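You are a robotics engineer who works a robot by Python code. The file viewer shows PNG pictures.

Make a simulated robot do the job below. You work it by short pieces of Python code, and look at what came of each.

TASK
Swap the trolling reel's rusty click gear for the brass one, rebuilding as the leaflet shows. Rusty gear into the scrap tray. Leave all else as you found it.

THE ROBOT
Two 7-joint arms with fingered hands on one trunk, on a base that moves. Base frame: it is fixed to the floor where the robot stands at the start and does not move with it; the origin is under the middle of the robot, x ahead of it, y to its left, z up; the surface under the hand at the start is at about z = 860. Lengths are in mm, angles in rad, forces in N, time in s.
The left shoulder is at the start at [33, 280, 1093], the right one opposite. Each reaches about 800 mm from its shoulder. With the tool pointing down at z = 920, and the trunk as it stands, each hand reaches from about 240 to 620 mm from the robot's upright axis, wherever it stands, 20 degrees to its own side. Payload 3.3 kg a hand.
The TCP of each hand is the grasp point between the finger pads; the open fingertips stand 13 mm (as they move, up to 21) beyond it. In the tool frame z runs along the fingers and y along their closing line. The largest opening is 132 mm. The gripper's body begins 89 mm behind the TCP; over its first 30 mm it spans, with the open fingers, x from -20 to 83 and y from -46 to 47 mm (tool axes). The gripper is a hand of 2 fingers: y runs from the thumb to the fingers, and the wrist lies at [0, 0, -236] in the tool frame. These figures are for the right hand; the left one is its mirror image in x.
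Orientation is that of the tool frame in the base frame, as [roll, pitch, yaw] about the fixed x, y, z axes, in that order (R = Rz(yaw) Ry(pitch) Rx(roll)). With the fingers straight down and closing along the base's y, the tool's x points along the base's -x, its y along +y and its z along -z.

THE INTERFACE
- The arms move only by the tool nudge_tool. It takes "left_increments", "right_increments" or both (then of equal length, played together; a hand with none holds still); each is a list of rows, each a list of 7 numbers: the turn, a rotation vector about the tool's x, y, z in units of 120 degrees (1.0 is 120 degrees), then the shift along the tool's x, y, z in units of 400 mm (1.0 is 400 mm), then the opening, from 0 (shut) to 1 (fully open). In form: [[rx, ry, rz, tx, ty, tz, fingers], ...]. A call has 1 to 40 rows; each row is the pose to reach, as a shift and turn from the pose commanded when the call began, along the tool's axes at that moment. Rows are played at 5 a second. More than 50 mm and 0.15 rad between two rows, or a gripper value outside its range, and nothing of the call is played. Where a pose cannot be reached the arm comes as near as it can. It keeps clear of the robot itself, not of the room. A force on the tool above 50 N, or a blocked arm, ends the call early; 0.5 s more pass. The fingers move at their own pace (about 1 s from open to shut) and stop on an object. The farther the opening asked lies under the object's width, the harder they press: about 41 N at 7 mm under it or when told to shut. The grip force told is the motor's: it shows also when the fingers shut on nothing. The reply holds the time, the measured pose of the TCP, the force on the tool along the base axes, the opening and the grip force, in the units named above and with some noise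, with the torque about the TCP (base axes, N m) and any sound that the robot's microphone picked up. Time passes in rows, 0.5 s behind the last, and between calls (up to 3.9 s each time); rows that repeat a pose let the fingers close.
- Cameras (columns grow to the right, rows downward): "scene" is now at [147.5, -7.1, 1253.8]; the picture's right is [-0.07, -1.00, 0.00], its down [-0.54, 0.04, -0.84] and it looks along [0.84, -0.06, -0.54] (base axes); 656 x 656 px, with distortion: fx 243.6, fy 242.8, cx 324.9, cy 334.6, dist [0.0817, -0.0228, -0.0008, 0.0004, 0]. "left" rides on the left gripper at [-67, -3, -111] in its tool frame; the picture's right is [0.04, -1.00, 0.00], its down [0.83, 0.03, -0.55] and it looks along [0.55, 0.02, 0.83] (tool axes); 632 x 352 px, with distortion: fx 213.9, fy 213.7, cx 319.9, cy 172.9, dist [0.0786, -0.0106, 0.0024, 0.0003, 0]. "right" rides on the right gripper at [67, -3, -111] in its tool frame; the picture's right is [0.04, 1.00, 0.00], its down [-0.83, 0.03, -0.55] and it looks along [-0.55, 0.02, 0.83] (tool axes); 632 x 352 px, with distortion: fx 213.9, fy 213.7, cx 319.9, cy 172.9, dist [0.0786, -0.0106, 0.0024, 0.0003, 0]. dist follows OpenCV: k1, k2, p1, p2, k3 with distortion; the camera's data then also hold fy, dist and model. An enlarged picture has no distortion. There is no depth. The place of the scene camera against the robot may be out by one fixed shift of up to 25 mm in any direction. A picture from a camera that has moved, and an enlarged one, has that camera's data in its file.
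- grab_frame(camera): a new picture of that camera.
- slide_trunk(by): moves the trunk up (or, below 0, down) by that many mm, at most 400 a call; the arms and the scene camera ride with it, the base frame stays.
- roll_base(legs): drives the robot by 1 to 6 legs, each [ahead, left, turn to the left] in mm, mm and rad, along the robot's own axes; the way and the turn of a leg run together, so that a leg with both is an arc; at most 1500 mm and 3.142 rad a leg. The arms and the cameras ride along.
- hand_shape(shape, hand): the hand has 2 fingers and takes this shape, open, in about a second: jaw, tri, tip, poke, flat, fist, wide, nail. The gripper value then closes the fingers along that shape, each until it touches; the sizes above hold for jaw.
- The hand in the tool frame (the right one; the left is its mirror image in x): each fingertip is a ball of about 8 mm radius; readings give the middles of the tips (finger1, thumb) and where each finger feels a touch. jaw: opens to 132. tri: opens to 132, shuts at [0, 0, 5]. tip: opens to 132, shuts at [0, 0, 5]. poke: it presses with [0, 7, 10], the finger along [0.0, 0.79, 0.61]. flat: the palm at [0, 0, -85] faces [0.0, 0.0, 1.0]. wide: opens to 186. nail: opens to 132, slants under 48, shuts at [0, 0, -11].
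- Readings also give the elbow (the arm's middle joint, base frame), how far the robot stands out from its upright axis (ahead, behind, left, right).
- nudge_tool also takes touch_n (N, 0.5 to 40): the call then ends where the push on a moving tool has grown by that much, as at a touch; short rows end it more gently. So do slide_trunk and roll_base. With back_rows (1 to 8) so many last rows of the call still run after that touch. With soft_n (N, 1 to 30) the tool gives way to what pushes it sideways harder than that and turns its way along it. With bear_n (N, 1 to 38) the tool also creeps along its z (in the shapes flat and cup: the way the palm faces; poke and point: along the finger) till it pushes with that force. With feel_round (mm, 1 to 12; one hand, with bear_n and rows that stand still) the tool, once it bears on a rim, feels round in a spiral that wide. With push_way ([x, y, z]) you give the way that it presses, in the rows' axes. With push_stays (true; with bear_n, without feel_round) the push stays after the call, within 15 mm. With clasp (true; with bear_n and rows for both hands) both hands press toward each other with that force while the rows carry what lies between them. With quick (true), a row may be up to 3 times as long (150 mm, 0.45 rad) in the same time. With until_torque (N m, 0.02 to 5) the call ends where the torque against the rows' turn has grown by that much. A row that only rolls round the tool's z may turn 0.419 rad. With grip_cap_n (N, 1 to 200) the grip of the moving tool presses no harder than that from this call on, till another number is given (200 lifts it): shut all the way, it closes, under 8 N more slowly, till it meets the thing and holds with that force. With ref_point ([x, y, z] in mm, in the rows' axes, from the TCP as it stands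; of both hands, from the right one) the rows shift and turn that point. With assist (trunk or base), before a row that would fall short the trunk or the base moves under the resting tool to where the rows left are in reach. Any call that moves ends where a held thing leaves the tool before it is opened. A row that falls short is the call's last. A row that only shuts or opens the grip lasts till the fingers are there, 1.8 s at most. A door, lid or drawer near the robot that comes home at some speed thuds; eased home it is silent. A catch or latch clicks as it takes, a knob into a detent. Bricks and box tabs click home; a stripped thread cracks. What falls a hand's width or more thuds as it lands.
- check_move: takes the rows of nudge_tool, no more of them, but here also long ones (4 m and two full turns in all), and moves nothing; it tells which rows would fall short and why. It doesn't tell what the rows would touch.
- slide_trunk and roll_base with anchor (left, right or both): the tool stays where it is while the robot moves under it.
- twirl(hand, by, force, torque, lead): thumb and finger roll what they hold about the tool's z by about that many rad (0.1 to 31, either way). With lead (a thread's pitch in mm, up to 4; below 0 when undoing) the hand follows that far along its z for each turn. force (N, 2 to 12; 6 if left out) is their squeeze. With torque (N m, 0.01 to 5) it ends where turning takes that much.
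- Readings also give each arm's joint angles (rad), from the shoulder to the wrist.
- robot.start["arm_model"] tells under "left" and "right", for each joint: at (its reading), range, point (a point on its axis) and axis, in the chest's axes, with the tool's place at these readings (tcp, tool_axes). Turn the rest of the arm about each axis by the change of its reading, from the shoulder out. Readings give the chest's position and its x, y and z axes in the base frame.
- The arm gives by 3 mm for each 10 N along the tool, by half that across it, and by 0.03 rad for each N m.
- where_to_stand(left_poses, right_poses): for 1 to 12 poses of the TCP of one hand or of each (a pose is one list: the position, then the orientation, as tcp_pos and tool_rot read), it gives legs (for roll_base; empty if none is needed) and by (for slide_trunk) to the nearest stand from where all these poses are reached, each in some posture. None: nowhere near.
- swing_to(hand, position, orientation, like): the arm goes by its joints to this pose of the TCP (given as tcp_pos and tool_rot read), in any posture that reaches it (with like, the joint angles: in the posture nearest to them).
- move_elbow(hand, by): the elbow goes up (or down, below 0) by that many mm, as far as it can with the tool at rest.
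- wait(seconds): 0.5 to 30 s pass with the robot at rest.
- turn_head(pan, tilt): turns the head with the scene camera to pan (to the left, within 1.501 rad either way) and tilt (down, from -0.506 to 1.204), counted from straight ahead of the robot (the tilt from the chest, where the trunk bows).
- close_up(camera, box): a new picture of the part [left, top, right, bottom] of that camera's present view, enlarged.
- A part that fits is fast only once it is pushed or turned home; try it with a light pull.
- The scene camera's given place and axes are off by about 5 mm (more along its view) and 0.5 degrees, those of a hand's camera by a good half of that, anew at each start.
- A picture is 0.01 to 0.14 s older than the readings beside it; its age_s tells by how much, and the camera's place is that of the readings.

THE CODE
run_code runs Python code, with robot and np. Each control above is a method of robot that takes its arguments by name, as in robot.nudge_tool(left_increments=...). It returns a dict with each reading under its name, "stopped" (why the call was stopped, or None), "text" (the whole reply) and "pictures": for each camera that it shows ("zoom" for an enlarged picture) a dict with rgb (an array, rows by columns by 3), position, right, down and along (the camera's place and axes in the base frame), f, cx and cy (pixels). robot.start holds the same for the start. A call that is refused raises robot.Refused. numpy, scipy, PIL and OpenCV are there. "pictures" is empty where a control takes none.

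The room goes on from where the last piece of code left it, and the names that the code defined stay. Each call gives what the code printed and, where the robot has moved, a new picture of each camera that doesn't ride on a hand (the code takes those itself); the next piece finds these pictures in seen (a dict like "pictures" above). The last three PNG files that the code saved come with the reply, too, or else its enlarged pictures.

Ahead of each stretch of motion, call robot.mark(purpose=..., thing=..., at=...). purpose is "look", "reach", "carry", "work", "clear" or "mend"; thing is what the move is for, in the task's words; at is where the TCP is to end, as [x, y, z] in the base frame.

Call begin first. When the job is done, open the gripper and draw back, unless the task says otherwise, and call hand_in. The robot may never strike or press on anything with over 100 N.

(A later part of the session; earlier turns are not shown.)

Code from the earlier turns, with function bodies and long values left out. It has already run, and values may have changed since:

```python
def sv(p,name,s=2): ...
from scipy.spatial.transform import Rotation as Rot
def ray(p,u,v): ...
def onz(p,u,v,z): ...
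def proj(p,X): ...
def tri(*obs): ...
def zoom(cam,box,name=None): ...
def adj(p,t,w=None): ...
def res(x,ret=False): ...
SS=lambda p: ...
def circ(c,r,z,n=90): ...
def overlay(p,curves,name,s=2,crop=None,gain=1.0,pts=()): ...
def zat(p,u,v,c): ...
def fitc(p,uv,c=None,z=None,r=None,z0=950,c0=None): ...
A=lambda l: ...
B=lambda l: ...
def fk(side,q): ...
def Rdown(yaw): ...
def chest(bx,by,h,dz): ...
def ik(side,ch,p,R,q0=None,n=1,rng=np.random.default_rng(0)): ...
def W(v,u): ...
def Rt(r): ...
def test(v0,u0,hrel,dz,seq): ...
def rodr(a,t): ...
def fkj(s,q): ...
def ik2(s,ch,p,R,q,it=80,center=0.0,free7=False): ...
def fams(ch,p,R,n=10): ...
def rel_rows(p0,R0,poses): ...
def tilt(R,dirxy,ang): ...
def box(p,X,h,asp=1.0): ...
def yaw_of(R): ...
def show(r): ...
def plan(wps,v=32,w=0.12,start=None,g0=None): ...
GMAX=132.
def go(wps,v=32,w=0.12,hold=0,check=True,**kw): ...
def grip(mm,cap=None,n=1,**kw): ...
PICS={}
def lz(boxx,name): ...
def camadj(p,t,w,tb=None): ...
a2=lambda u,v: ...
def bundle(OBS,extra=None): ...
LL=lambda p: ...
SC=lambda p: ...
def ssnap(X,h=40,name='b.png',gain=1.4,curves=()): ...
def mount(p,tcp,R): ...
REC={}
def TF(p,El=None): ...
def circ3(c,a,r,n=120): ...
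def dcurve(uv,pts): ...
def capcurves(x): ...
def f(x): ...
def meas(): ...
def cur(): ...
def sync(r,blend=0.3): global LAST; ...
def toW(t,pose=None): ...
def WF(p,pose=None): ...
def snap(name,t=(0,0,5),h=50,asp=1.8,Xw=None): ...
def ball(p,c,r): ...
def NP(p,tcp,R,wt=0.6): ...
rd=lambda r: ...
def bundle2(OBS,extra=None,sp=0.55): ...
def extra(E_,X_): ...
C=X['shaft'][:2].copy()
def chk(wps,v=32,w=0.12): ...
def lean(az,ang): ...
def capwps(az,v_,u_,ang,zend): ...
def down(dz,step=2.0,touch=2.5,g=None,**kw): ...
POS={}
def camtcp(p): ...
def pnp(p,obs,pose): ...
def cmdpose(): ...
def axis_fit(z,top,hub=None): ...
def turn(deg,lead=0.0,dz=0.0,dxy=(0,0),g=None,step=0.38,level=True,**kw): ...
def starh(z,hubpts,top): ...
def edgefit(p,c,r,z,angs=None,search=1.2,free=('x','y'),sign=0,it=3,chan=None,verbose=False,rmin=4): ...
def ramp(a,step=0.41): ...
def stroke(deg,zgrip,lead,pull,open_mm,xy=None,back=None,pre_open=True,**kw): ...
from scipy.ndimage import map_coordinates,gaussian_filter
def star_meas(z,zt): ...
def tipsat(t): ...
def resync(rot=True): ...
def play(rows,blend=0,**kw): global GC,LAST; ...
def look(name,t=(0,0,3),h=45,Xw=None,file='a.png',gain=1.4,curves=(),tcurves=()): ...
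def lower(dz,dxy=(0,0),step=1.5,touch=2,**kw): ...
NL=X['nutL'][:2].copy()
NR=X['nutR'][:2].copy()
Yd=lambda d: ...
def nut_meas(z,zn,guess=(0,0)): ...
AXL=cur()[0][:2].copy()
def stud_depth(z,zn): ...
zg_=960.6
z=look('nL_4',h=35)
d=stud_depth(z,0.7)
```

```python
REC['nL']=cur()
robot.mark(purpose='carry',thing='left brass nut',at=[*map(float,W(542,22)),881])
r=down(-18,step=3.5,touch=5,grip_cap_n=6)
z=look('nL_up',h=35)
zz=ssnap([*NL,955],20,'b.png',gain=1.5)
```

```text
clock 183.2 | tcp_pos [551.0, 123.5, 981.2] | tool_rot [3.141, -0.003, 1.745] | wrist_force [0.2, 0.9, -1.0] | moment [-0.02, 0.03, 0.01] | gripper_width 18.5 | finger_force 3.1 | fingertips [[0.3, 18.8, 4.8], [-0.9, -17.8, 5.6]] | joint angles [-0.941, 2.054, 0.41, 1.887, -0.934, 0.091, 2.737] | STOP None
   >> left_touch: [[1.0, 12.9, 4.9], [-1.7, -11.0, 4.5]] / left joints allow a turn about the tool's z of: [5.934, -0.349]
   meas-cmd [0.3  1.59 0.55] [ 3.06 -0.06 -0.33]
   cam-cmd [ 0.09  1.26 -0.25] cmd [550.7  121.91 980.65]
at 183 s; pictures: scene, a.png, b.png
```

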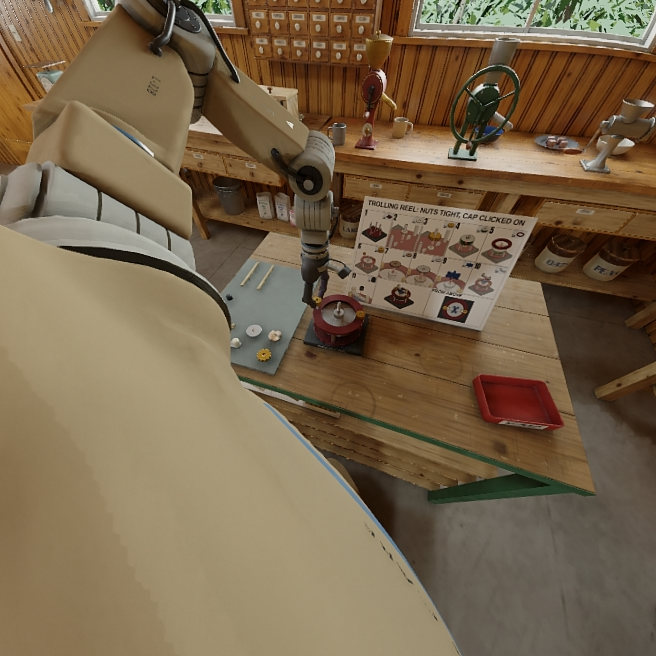

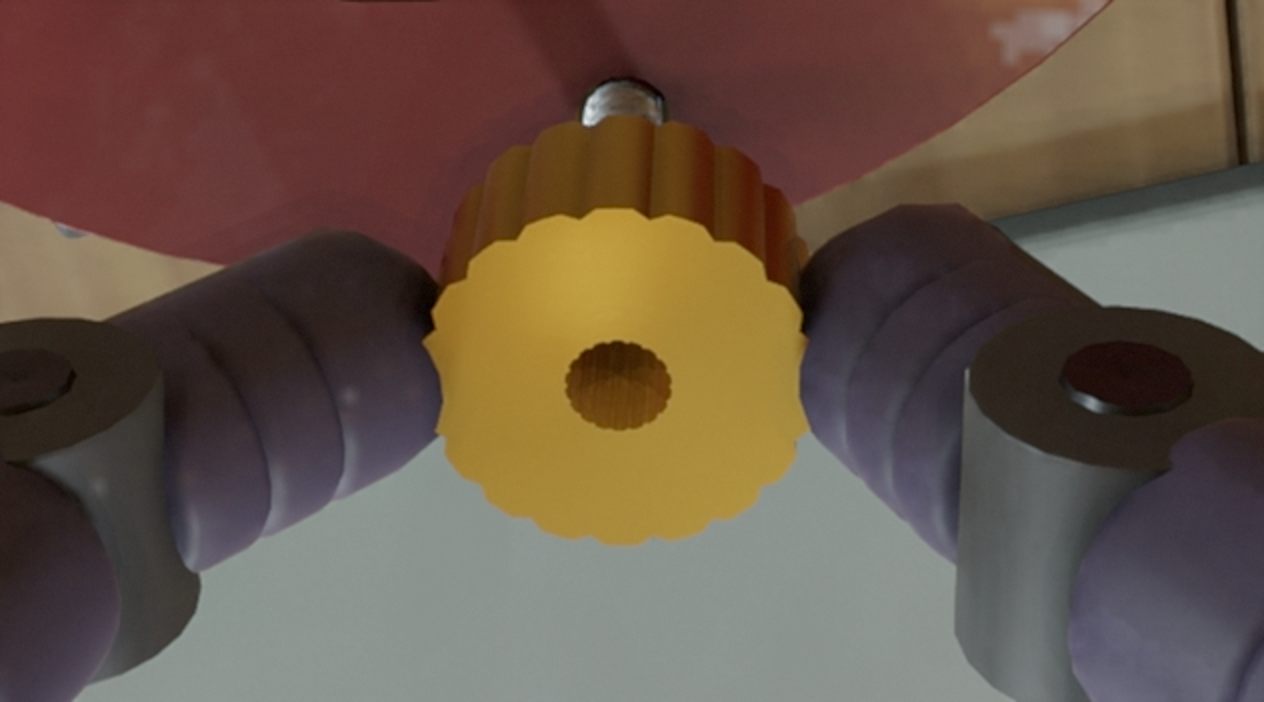

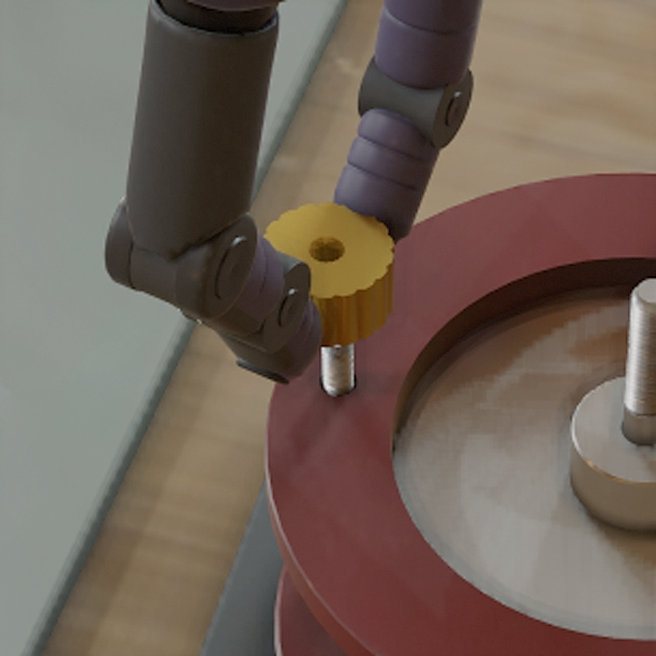

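```python
p,R=cur();POS['nL']=W(545,25)
go([([*W(552,-15),975],Yd(70),0,30),([*POS['nL'],905],Yd(25),0,12),([*POS['nL'],885],Yd(21),0)],v=[24,24,10],w=0.146)
r=lower(8,step=1.3)
REC['nL_mat']=cur()
robot.mark(purpose='clear',thing='left brass nut',at=[*map(float,POS['nL']),905])
if r['stopped']:
    grip(34)
z=look('nL_rel',h=35)
```

```text
clock 186.2 | tcp_pos [499.6, 217.7, 884.9] | tool_rot [-3.138, 0.001, 0.372] | wrist_force [0.0, -0.8, -0.2] | moment [0.01, 0.05, -0.01] | gripper_width 18.9 | finger_force 3.7 | fingertips [[0.3, 18.8, 4.8], [-0.9, -17.8, 5.6]] | joint angles [-1.077, 1.883, 0.126, 1.737, -0.59, 0.002, 1.07] | STOP None
   >> left_touch: [[0.8, 12.6, 4.5], [-1.5, -10.3, 4.9]] / left joints allow a turn about the tool's z of: [4.363, -1.92]
   meas-cmd [-0.24 -0.95 -0.1 ] [2.99 2.23 5.48]
  clock 187.3 | tcp_pos [499.5, 219.0, 882.9] | tool_rot [-3.138, 0.002, 0.363] | wrist_force [1.0, 0.0, 1.3] | moment [0.02, 0.04, -0.02] | gripper_width 18.9 | finger_force 2.4 | fingertips [[0.3, 18.8, 4.8], [-0.9, -17.8, 5.6]] | joint angles [-1.093, 1.887, 0.129, 1.731, -0.579, 0.005, 1.063] | STOP stopped in row 3 (left hand): the force on the tool changed by as much as was asked; the commanded pose now lies on the row's line, as far along as the tool got
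   >> left_touch: [[0.9, 13.4, 6.4], [0.6, -13.6, 7.8]] / left joints allow a turn about the tool's z of: [4.363, -1.92] / stopped in row 3 (left hand): the force on the tool changed by as much as was asked; the commanded pose now lies on the row's line, as far along as the tool got
   resync [499.77 219.07 883.87] moved [-0.07  0.42  6.87] 
   meas-cmd [-0.27 -0.07 -0.97] [ 2.64  3.15 -3.52]
  clock 188.7 | tcp_pos [499.2, 219.1, 882.5] | tool_rot [-3.138, 0.002, 0.364] | wrist_force [0.1, -0.2, -0.1] | moment [0.0, 0.04, -0.02] | gripper_width 36.4 | finger_force 6.3 | fingertips [[-0.9, 26.6, 5.1], [-0.2, -25.7, 4.8]] | joint angles [-1.093, 1.887, 0.129, 1.73, -0.578, 0.005, 1.063] | STOP None
   >> left_mean force: [0.31, 0.13, 1.35] / left joints allow a turn about the tool's z of: [4.363, -1.92]
   meas-cmd [-0.57  0.03 -1.37] [ 2.64  3.15 -2.52]
   cam-cmd [-0.92 -0.5  -0.68] cmd [499.77 219.07 883.87]
at 189 s; pictures: scene, a.png
```

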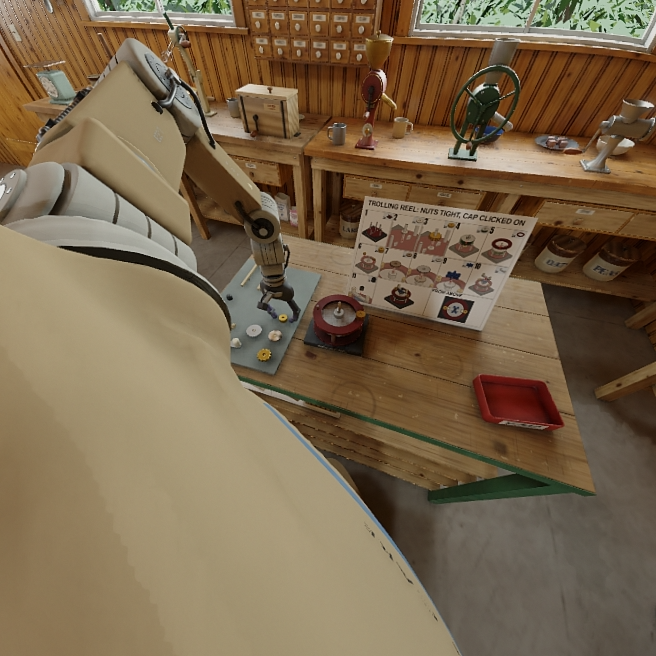

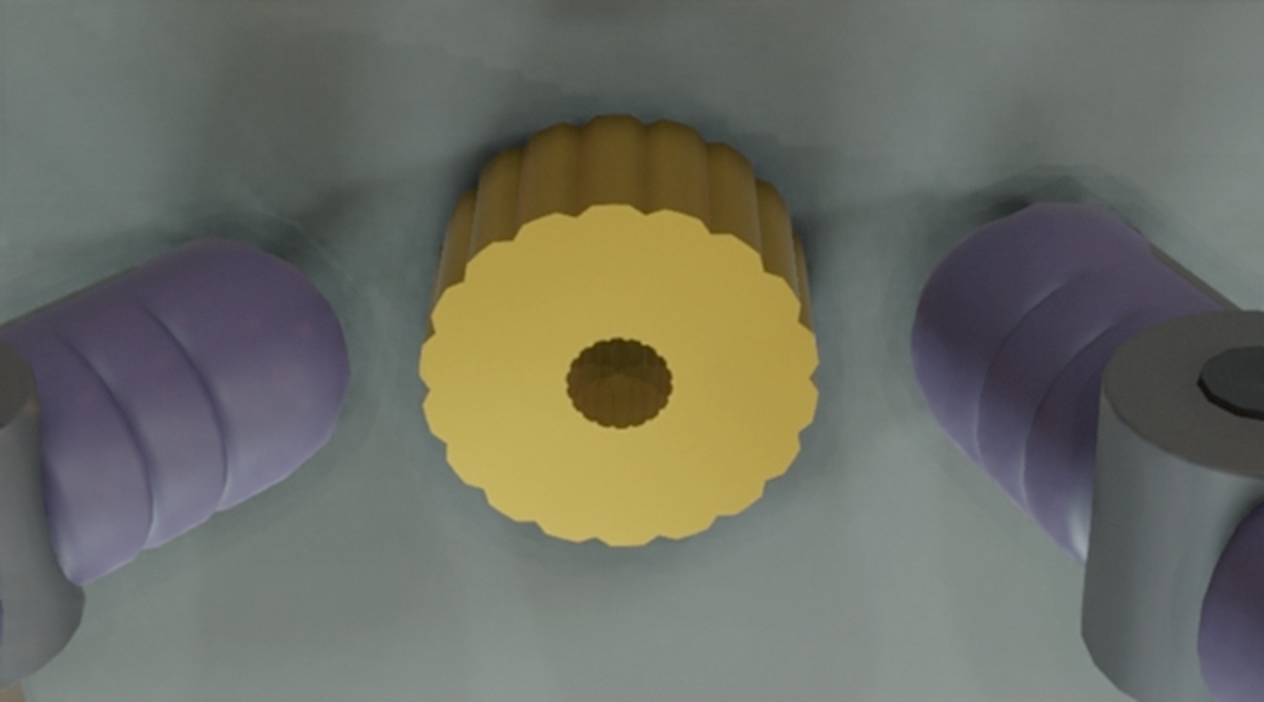

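```python
p,R=cur()
robot.mark(purpose='reach',thing='right brass nut',at=[*map(float,NR),959])
wps=[(p+[0,0,26],Yd(15),36,10),([*W(545,-30),1008],Yd(-85),36,35),([*NR,1012],Yd(-195),36,16),([*NR,976],Yd(-222),36)]
go(wps,v=[12,30,30,10],w=0.146)
z=look('nR_hover',Xw=[*NR,958],h=40,curves=[circ(NR,12.5,958),circ(NR,3.2,958)])
m=nut_meas(z,z['act'][2]-958);print(m,z['act'])
```

```text
clock 195.8 | tcp_pos [601.0, 10.7, 976.0] | tool_rot [-3.138, 0.002, 2.404] | wrist_force [-0.3, 0.7, -0.2] | moment [0.0, -0.02, 0.04] | gripper_width 36.4 | finger_force 0.0 | fingertips [[-0.9, 26.6, 5.1], [-0.2, -25.7, 4.8]] | joint angles [-1.103, 2.529, 0.405, 1.712, -0.649, 0.26, -2.552] | STOP None
   >> left joints allow a turn about the tool's z of: [0.349, -5.585]
   meas-cmd [ 0.12 -0.9  -0.  ] [-4.01  0.93 -4.56]
   cam-cmd [-0.36 -0.88 -0.9 ] cmd [600.88  11.6  976.  ]
(array([ 0.49,  0.62,  3.25, 17.55]), 0.011, 36) [600.76  10.71 975.55]
at 196 s; pictures: scene, a.png
```

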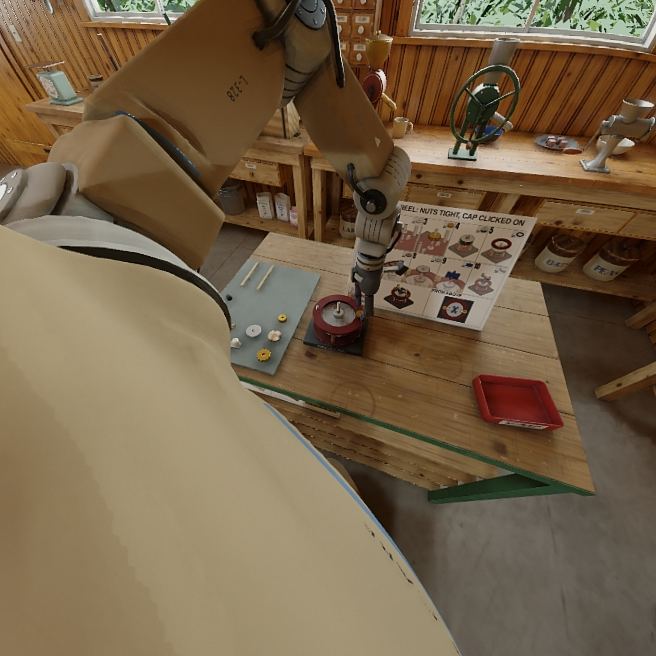

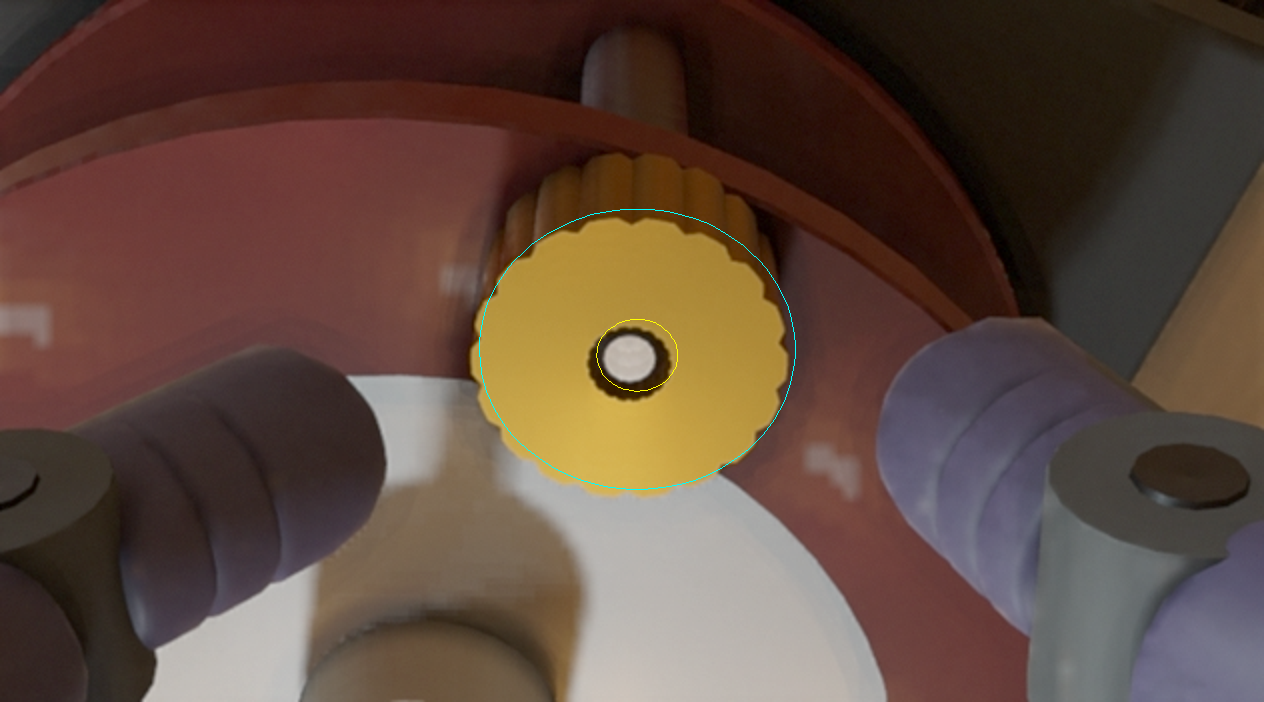

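```python
go([(toW([m[0][0],m[0][1],17.2]),None,35)],v=6)
z=look('nR_pre',h=35);m=stud_depth(z,0.5);print(m)
if np.abs(m[0]).max()<1.3:
    robot.mark(purpose='work',thing='right brass nut',at=[*map(float,NR),963])
    r=grip(0,cap=14)
    r=turn(305,lead=1.0,dz=0.4,until_torque=1.0)
    z=look('nR_1',h=35,file='b.png');print(stud_depth(z,0.5))
```

```text
clock 197.1 | tcp_pos [601.5, 13.0, 960.4] | tool_rot [-3.137, 0.001, 2.408] | wrist_force [0.6, 0.8, 0.2] | moment [-0.01, -0.01, -0.01] | gripper_width 36.4 | finger_force 0.0 | fingertips [[-0.9, 26.6, 5.1], [-0.3, -26.3, 4.0]] | joint angles [-1.155, 2.538, 0.403, 1.684, -0.623, 0.244, -2.552] | STOP None
   >> left joints allow a turn about the tool's z of: [0.349, -5.411]
   meas-cmd [0.56 0.62 1.6 ] [-4.08  2.33 -0.56]
   cam-cmd [-0.03 -0.32 -0.21] cmd [600.94  12.38 958.8 ]
(array([-0.65,  0.16]), 0.7, 140)
  clock 198.6 | tcp_pos [601.3, 12.9, 959.9] | tool_rot [-3.137, 0.001, 2.408] | wrist_force [0.1, -1.0, 0.5] | moment [0.02, -0.01, -0.03] | gripper_width 20.5 | finger_force 13.8 | fingertips [[0.6, 17.1, 5.1], [-0.4, -17.0, 3.9]] | joint angles [-1.155, 2.538, 0.403, 1.684, -0.623, 0.243, -2.552] | STOP None
   >> left_mean force: [-0.23, -0.25, -0.02] / left_touch: [[-1.1, 12.1, 4.5], [0.2, -11.7, 3.9]] / left joints allow a turn about the tool's z of: [0.349, -5.411]
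   meas-cmd [0.36 0.52 1.1 ] [-4.08  2.33 -0.56]
  clock 202.3 | tcp_pos [601.6, 13.2, 960.8] | tool_rot [-3.134, 0.001, 1.449] | wrist_force [-0.1, -1.4, 0.0] | moment [-0.02, 0.01, 0.0] | gripper_width 19.7 | finger_force 14.2 | fingertips [[0.6, 17.1, 5.1], [-0.4, -17.0, 3.9]] | joint angles [-1.159, 2.532, 0.412, 1.677, -0.635, 0.248, 2.765] | STOP None
   >> left_touch: [[-0.5, 11.6, 5.5], [-0.2, -11.5, 4.5]] / left joints allow a turn about the tool's z of: [5.76, -0.175]
   meas-cmd [0.66 0.82 0.75] [-0.07  7.66  0.37]
   cam-cmd [ 0.47  1.3  -0.69] cmd [600.94  12.38 960.05]
(array([-0.58,  0.52]), 1.7, 104)
at 202 s; pictures: scene, a.png, b.png
```

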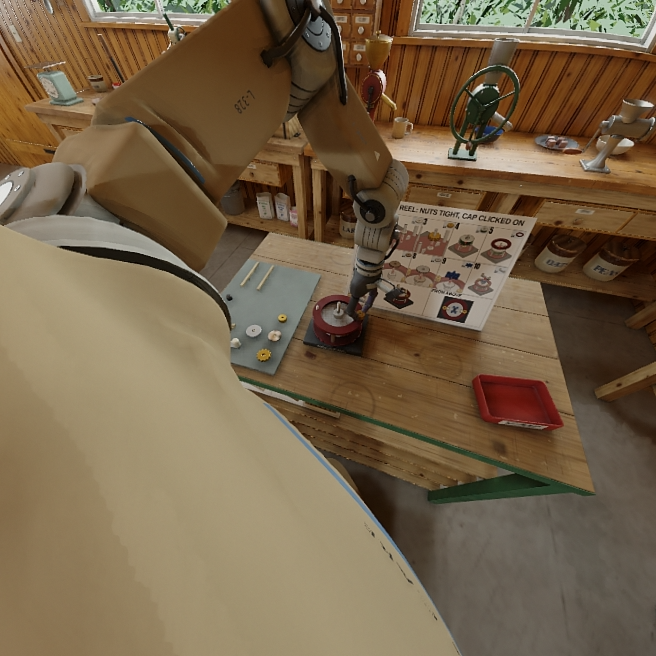

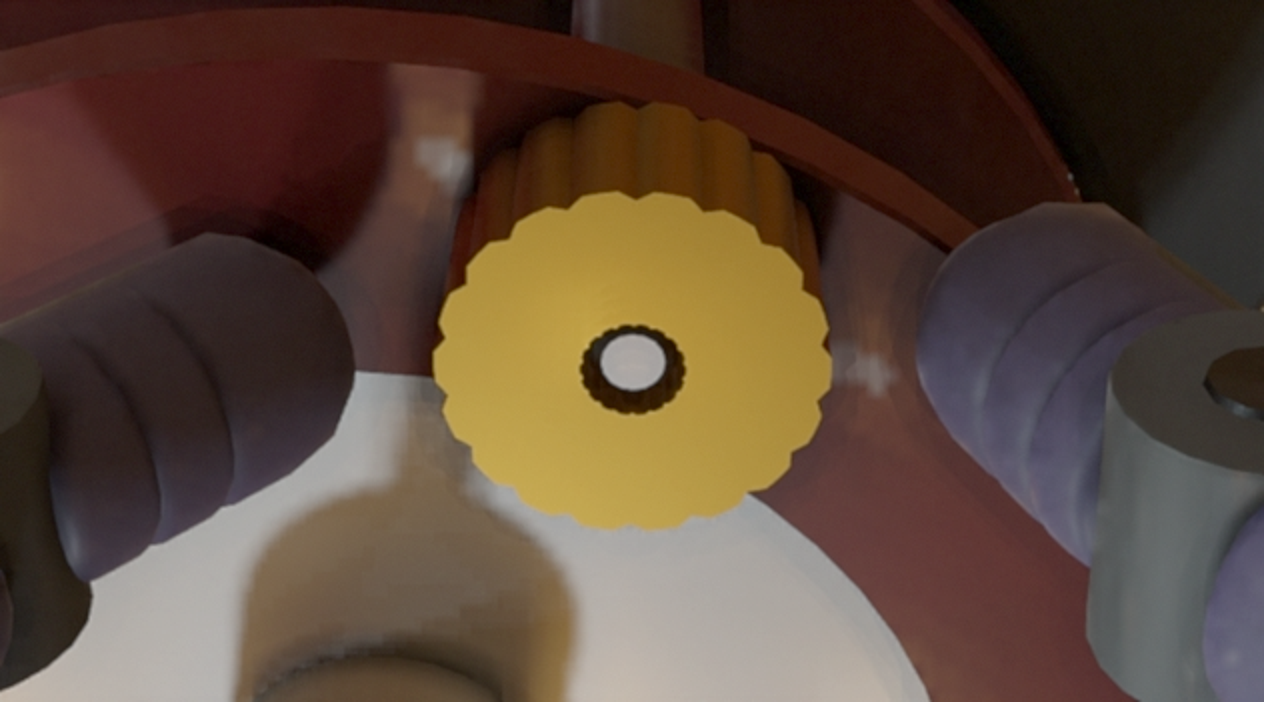

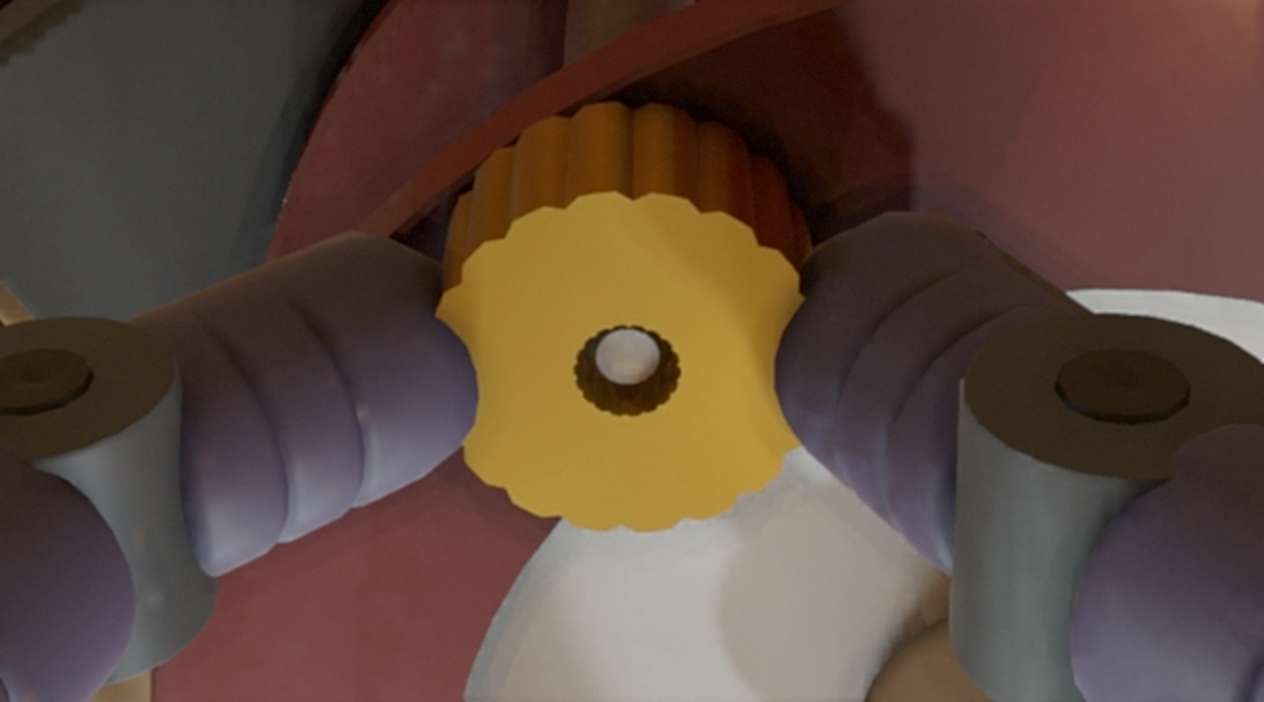

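```python
AXR=cur()[0][:2]+[0,-0.3]
for i,(zg_,pl) in enumerate([(958.9,0.8),(959.4,1.8)]):
    r=stroke(305,zg_,1.0,pl,34,xy=AXR,grip_cap_n=8)
    z=look('nR_%d'%(2+i),h=35,file='ab'[i]+'.png');d=stud_depth(z,0.5);print(d)
    if r['stopped']: break
```

```text
clock 210.6 | tcp_pos [601.7, 12.4, 960.4] | tool_rot [-3.138, -0.002, 1.45] | wrist_force [0.0, 1.8, -2.8] | moment [0.01, -0.01, -0.05] | gripper_width 22.7 | finger_force 8.3 | fingertips [[1.0, 17.2, 5.2], [0.5, -18.0, 3.6]] | joint angles [-1.159, 2.529, 0.422, 1.681, -0.649, 0.243, 2.766] | STOP None
   >> left_touch: [[-2.0, 12.5, 5.5], [-1.8, -11.3, 3.7]] / left joints allow a turn about the tool's z of: [5.76, -0.175]
   meas-cmd [ 0.76  0.32 -0.15] [2.42 3.32 1.38]
   cam-cmd [ 0.31  1.72 -1.32] cmd [600.94  12.08 960.55]
(array([-1.37,  0.75]), 3.4, 82)
  clock 219.4 | tcp_pos [601.4, 10.5, 962.5] | tool_rot [-3.14, -0.001, 1.45] | wrist_force [-0.7, -2.5, -0.9] | moment [-0.01, 0.02, -0.02] | gripper_width 19.6 | finger_force 8.2 | fingertips [[1.0, 17.2, 5.2], [-0.2, -17.1, 4.7]] | joint angles [-1.161, 2.524, 0.433, 1.684, -0.658, 0.236, 2.763] | STOP None
   >> left_touch: [[-1.4, 11.9, 5.3], [0.8, -11.0, 3.2]] / left joints allow a turn about the tool's z of: [5.76, -0.175]
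   meas-cmd [ 0.46 -1.58  0.45] [1.19 1.46 1.38]
   cam-cmd [ 0.66 -0.9  -0.97] cmd [600.94  12.08 962.05]
(array([0.35, 0.74]), 7.65, 14)
at 219 s; pictures: scene, a.png, b.png
```

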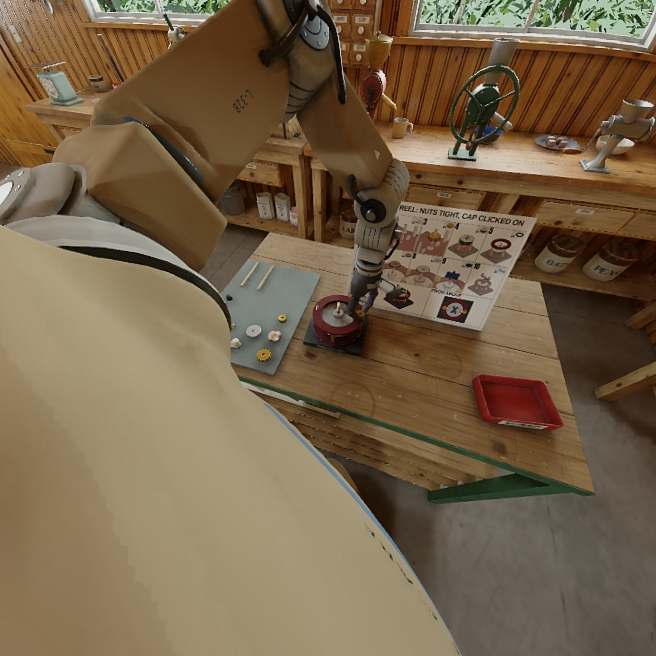

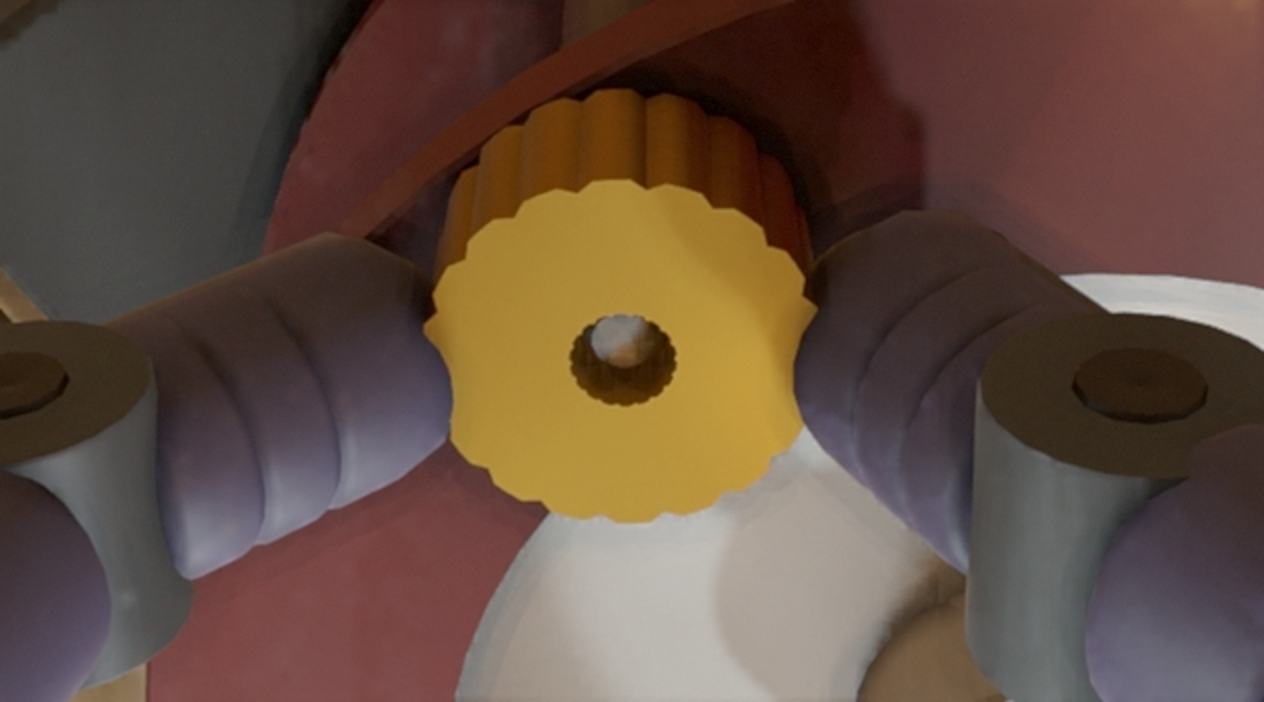

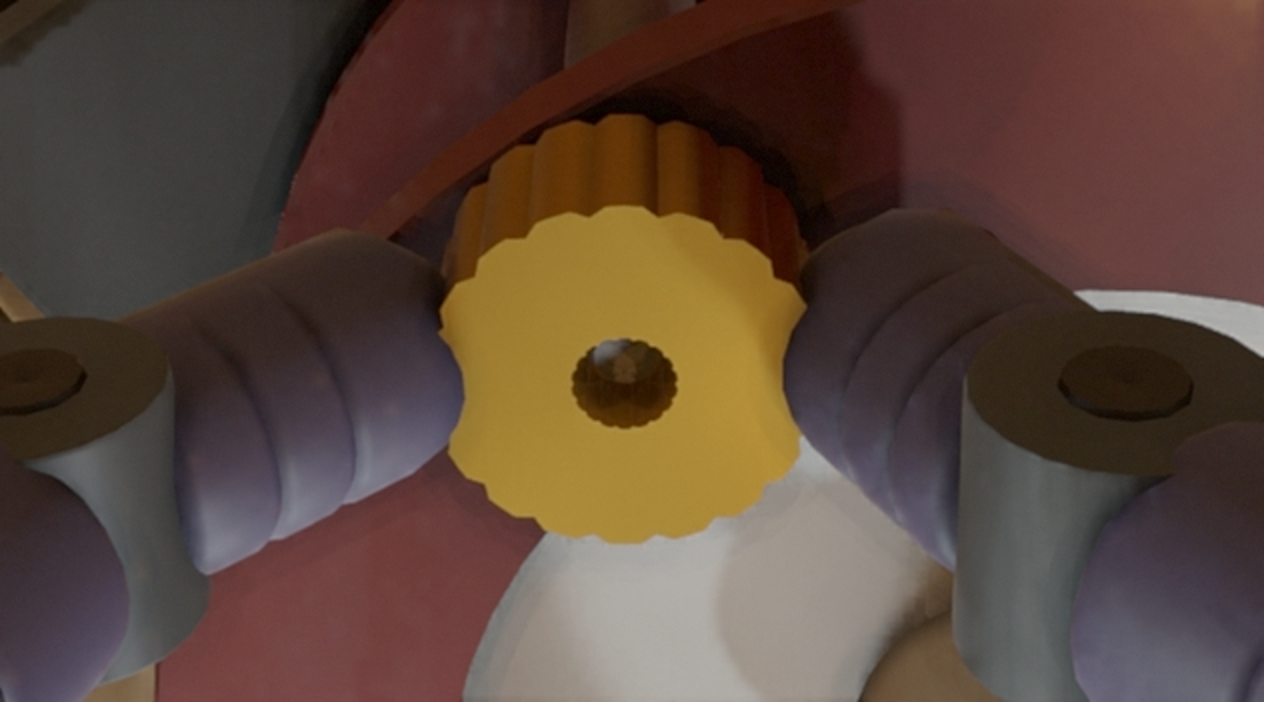

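```python
REC['nR']=cur();POS['nR']=W(545,95)
robot.mark(purpose='carry',thing='right brass nut',at=[*map(float,POS['nR']),882])
r=down(-18,step=3.5,touch=5,grip_cap_n=6)
z=look('nR_up',h=35)
if not r['stopped'] and r['left_gripper_width']>14:
    go([([*W(520,-175),1000],Yd(75),0,25),([*W(520,-60),995],Yd(55),0,40),([*POS['nR'],912],Yd(24),0,14),([*POS['nR'],887],Yd(21),0)],v=[18,28,28,10],w=0.146)
    r=lower(8,step=1.3)
    REC['nR_mat']=cur()
    robot.mark(purpose='clear',thing='right brass nut',at=[*map(float,POS['nR']),905])
    if r['stopped']: play([[0,0,0,0,0,-0.8/400,34/132]]*2)
    z=look('nR_rel',h=35,file='b.png')
    zz=ssnap([*C,945],42,'c.png',gain=1.5);PICS['ring_scene']=zz
```

```text
clock 221.0 | tcp_pos [600.0, 10.1, 974.0] | tool_rot [-3.14, -0.002, 1.448] | wrist_force [0.0, 0.5, 0.5] | moment [-0.03, 0.02, 0.01] | gripper_width 9.9 | finger_force 6.5 | fingertips [[0.3, 5.7, 1.8], [-0.6, -7.4, 2.6]] | joint angles [-1.136, 2.485, 0.501, 1.703, -0.749, 0.237, 2.738] | STOP stopped in row 6 (left hand): the held thing left the tool; the commanded pose is now the measured one
   >> left joints allow a turn about the tool's z of: [5.76, -0.175] / stopped in row 6 (left hand): the held thing left the tool; the commanded pose is now the measured one
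   resync [600.69  11.37 972.7 ] moved [-0.24 -0.71 -7.35] [ 2.76 -0.34  0.49]
   meas-cmd [-0.69 -1.27  1.3 ] [-0.58  1.68 -1.11]
   cam-cmd [ 0.31 -0.83  1.81] cmd [600.69  11.37 972.7 ]
at 221 s; pictures: scene, a.png
```

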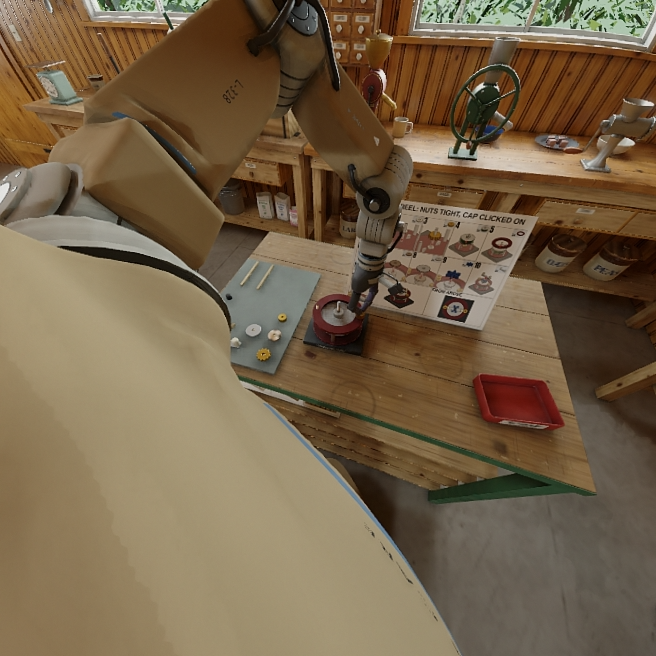

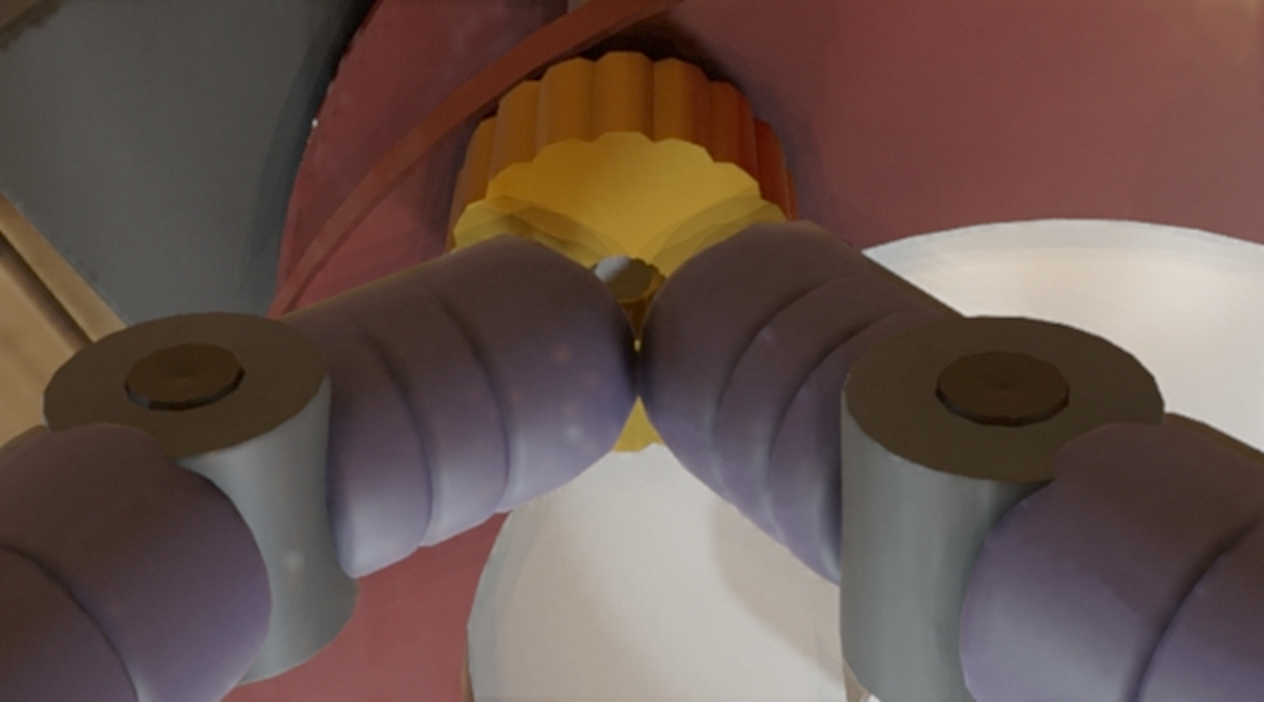

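```python
robot.mark(purpose='work',thing='right brass nut',at=[*map(float,NR),963])
CMD_R=cur()[1]
def stroke(deg,zgrip,lead,pull,open_mm,xy=None,back=None,pre_open=True,**kw):
    p,R=cur();a=np.radians(deg);b=-a if back is None else np.radians(back)
    q=np.array([*(p[:2] if xy is None else xy),zgrip]);Rz=lambda t:Rot.from_euler('z',t).as_matrix()
    Rl=Rdown(yaw_of(R))
    g=open_mm/GMAX;poses=[(p,Rl,g)]
    for f_ in ramp(b): poses.append((p+(q-p)*f_,Rz(b*f_)@Rl,g))
    poses+=[(q,Rz(b)@Rl,g),(q,Rz(b)@Rl,0)]
    for i,f_ in enumerate(ramp(a)): poses.append((q+[0,0,lead*deg/360*f_+pull*min(1,(i+1)/4)],Rz(b+a*f_)@Rl,0))
    return play(rel_rows(p,R,poses),blend=0,**kw)
r=stroke(305,960.2,1.0,1.6,35,xy=AXR,grip_cap_n=8)
z=look('nR_4',h=35);d=stud_depth(z,-0.5);print(d)
zz=ssnap([*NR,955],20,'b.png',gain=1.5)
```

```text
clock 229.3 | tcp_pos [600.8, 11.3, 963.8] | tool_rot [-3.136, 0.002, 1.449] | wrist_force [-0.1, 1.3, -0.4] | moment [0.04, 0.01, -0.02] | gripper_width 19.2 | finger_force 7.7 | fingertips [[-0.2, 18.7, 5.3], [0.5, -16.8, 4.4]] | joint angles [-1.157, 2.501, 0.473, 1.686, -0.705, 0.239, 2.744] | STOP None
   >> left_touch: [[0.1, 12.0, 3.9], [0.4, -11.3, 4.4]] / left joints allow a turn about the tool's z of: [5.76, -0.175]
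   meas-cmd [-0.14 -0.78  1.15] [-1.31  5.79 -0.12]
   cam-cmd [-1.63 -0.21  1.32] cmd [600.94  12.08 962.65]
(array([-1.43,  0.82]), -0.5, 2)
at 229 s; pictures: scene, a.png, b.png
```

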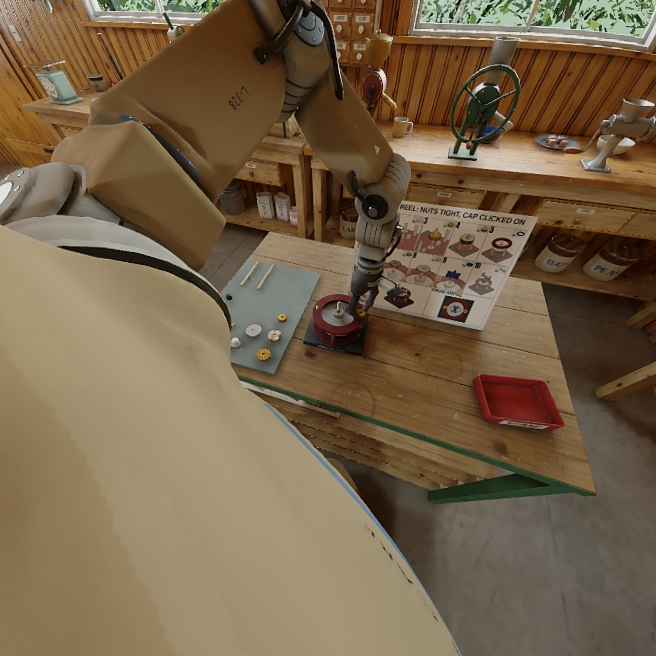

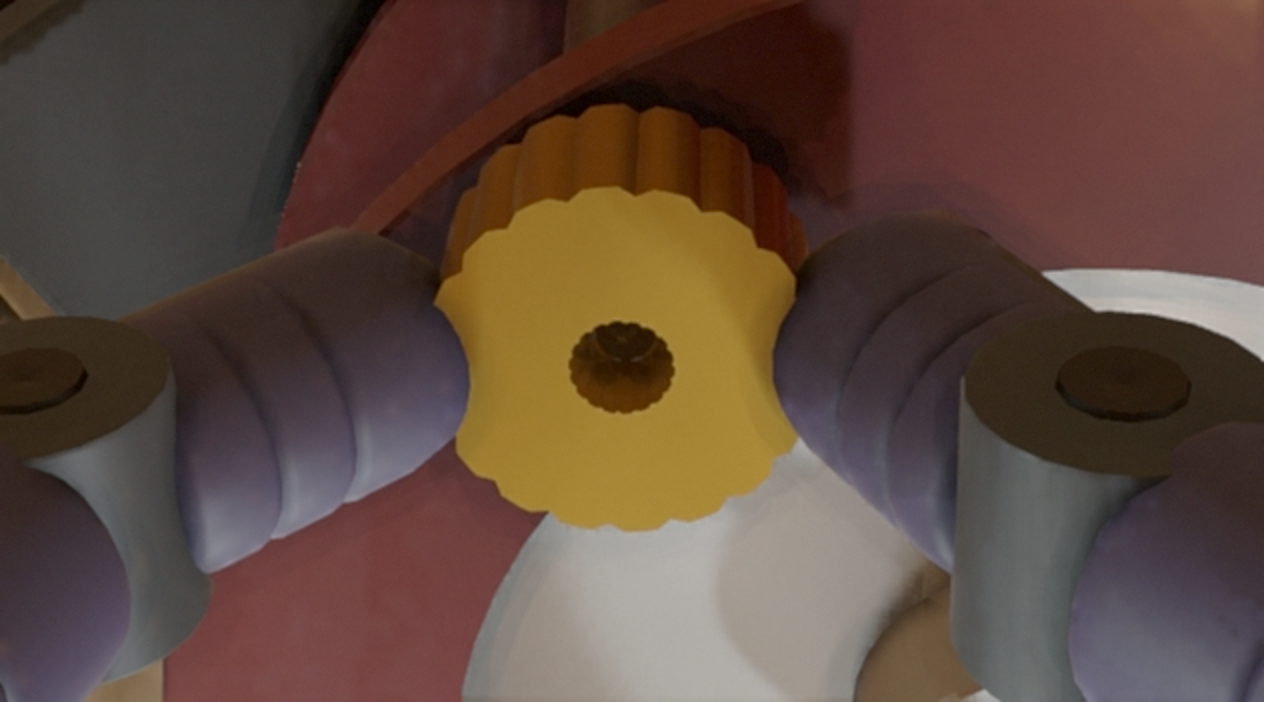

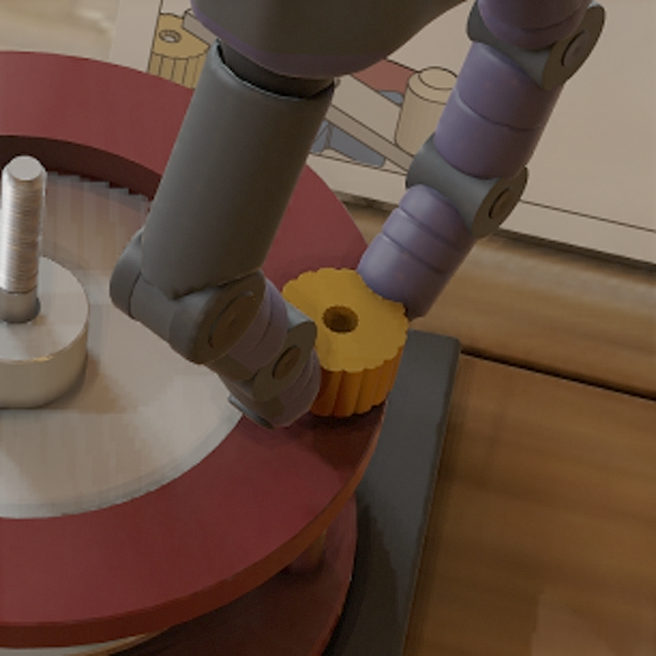

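```python
REC['nR']=cur()
robot.mark(purpose='carry',thing='right brass nut',at=[*map(float,POS['nR']),882])
r=down(-18,step=3,touch=3.5)
z=look('nR_up',h=35)
if not r['stopped'] and r['left_gripper_width']>14:
    go([([*W(520,-175),1000],Yd(75),0,25),([*W(520,-60),995],Yd(55),0,40),([*POS['nR'],912],Yd(24),0,14),([*POS['nR'],887],Yd(21),0)],v=[18,28,28,10],w=0.146,grip_cap_n=6)
    r=lower(8,step=1.3)
    REC['nR_mat']=cur()
    robot.mark(purpose='clear',thing='right brass nut',at=[*map(float,POS['nR']),905])
    if r['stopped']: play([[0,0,0,0,0,-0.8/400,34/132]]*2)
    z=look('nR_rel',h=35,file='b.png')
    zz=ssnap([*C,945],42,'c.png',gain=1.5);PICS['ring_scene']=zz
```

```text
clock 231.0 | tcp_pos [600.7, 10.9, 982.8] | tool_rot [-3.135, 0.004, 1.445] | wrist_force [0.1, 0.5, -0.1] | moment [0.03, -0.03, -0.01] | gripper_width 19.2 | finger_force 8.4 | fingertips [[-0.2, 18.7, 5.3], [0.5, -16.8, 4.4]] | joint angles [-1.107, 2.477, 0.499, 1.712, -0.763, 0.258, 2.731] | STOP None
   >> left_touch: [[-0.2, 12.1, 5.0], [-0.2, -10.6, 4.2]] / left joints allow a turn about the tool's z of: [5.76, -0.175]
   meas-cmd [-0.24 -1.18  2.15] [-3.16  7.04 -4.12]
   cam-cmd [-0.64 -0.39  1.69] cmd [600.94  12.08 980.65]
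  clock 235.4 | tcp_pos [475.2, 283.7, 887.3] | tool_rot [3.14, 0.001, 0.365] | wrist_force [0.1, 0.1, -0.7] | moment [-0.01, 0.01, 0.01] | gripper_width 18.1 | finger_force 5.8 | fingertips [[-0.2, 18.7, 5.3], [0.4, -16.8, 5.3]] | joint angles [-0.489, 1.707, -0.405, 1.637, -0.661, 0.068, 0.798] | STOP None
   >> left_touch: [[-0.3, 11.9, 5.5], [-0.1, -10.7, 5.4]] / left joints allow a turn about the tool's z of: [4.189, -2.269]
   meas-cmd [ 0.44 -0.3   0.3 ] [-1.84  0.36 -1.52]
  clock 237.1 | tcp_pos [474.5, 282.7, 886.1] | tool_rot [3.14, 0.001, 0.365] | wrist_force [0.0, 0.1, 0.3] | moment [0.01, 0.0, -0.02] | gripper_width 18.1 | finger_force 6.3 | fingertips [[-0.2, 18.7, 5.3], [0.4, -16.8, 5.3]] | joint angles [-0.497, 1.689, -0.379, 1.632, -0.681, 0.058, 0.787] | STOP stopped in row 6 (left hand): the force on the tool changed by as much as was asked; the commanded pose now lies on the row's line, as far along as the tool got
   >> left_touch: [[-0.5, 11.4, 5.3], [0.7, -11.9, 5.8]] / left joints allow a turn about the tool's z of: [4.189, -2.269] / stopped in row 6 (left hand): the force on the tool changed by as much as was asked; the commanded pose now lies on the row's line, as far along as the tool got
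   resync [474.23 284.18 884.97] moved [-0.52  0.18  5.97] 
   meas-cmd [ 0.27 -1.48  1.13] [-1.84  0.36 -1.52]
  clock 238.2 | tcp_pos [473.5, 283.9, 885.4] | tool_rot [3.14, -0.001, 0.365] | wrist_force [-0.3, -0.9, -0.4] | moment [0.05, -0.03, -0.01] | gripper_width 33.5 | finger_force 0.0 | fingertips [[0.5, 24.5, 5.7], [-0.6, -24.6, 4.2]] | joint angles [-0.494, 1.698, -0.396, 1.635, -0.667, 0.061, 0.794] | STOP None
   >> left joints allow a turn about the tool's z of: [4.189, -2.269]
   meas-cmd [-0.73 -0.28 -0.37] [-1.13 -1.5  -1.52]
   cam-cmd [-0.01 -0.9   0.53] cmd [474.23 284.18 885.77]
at 238 s; pictures: scene, a.png, b.png, c.png
```

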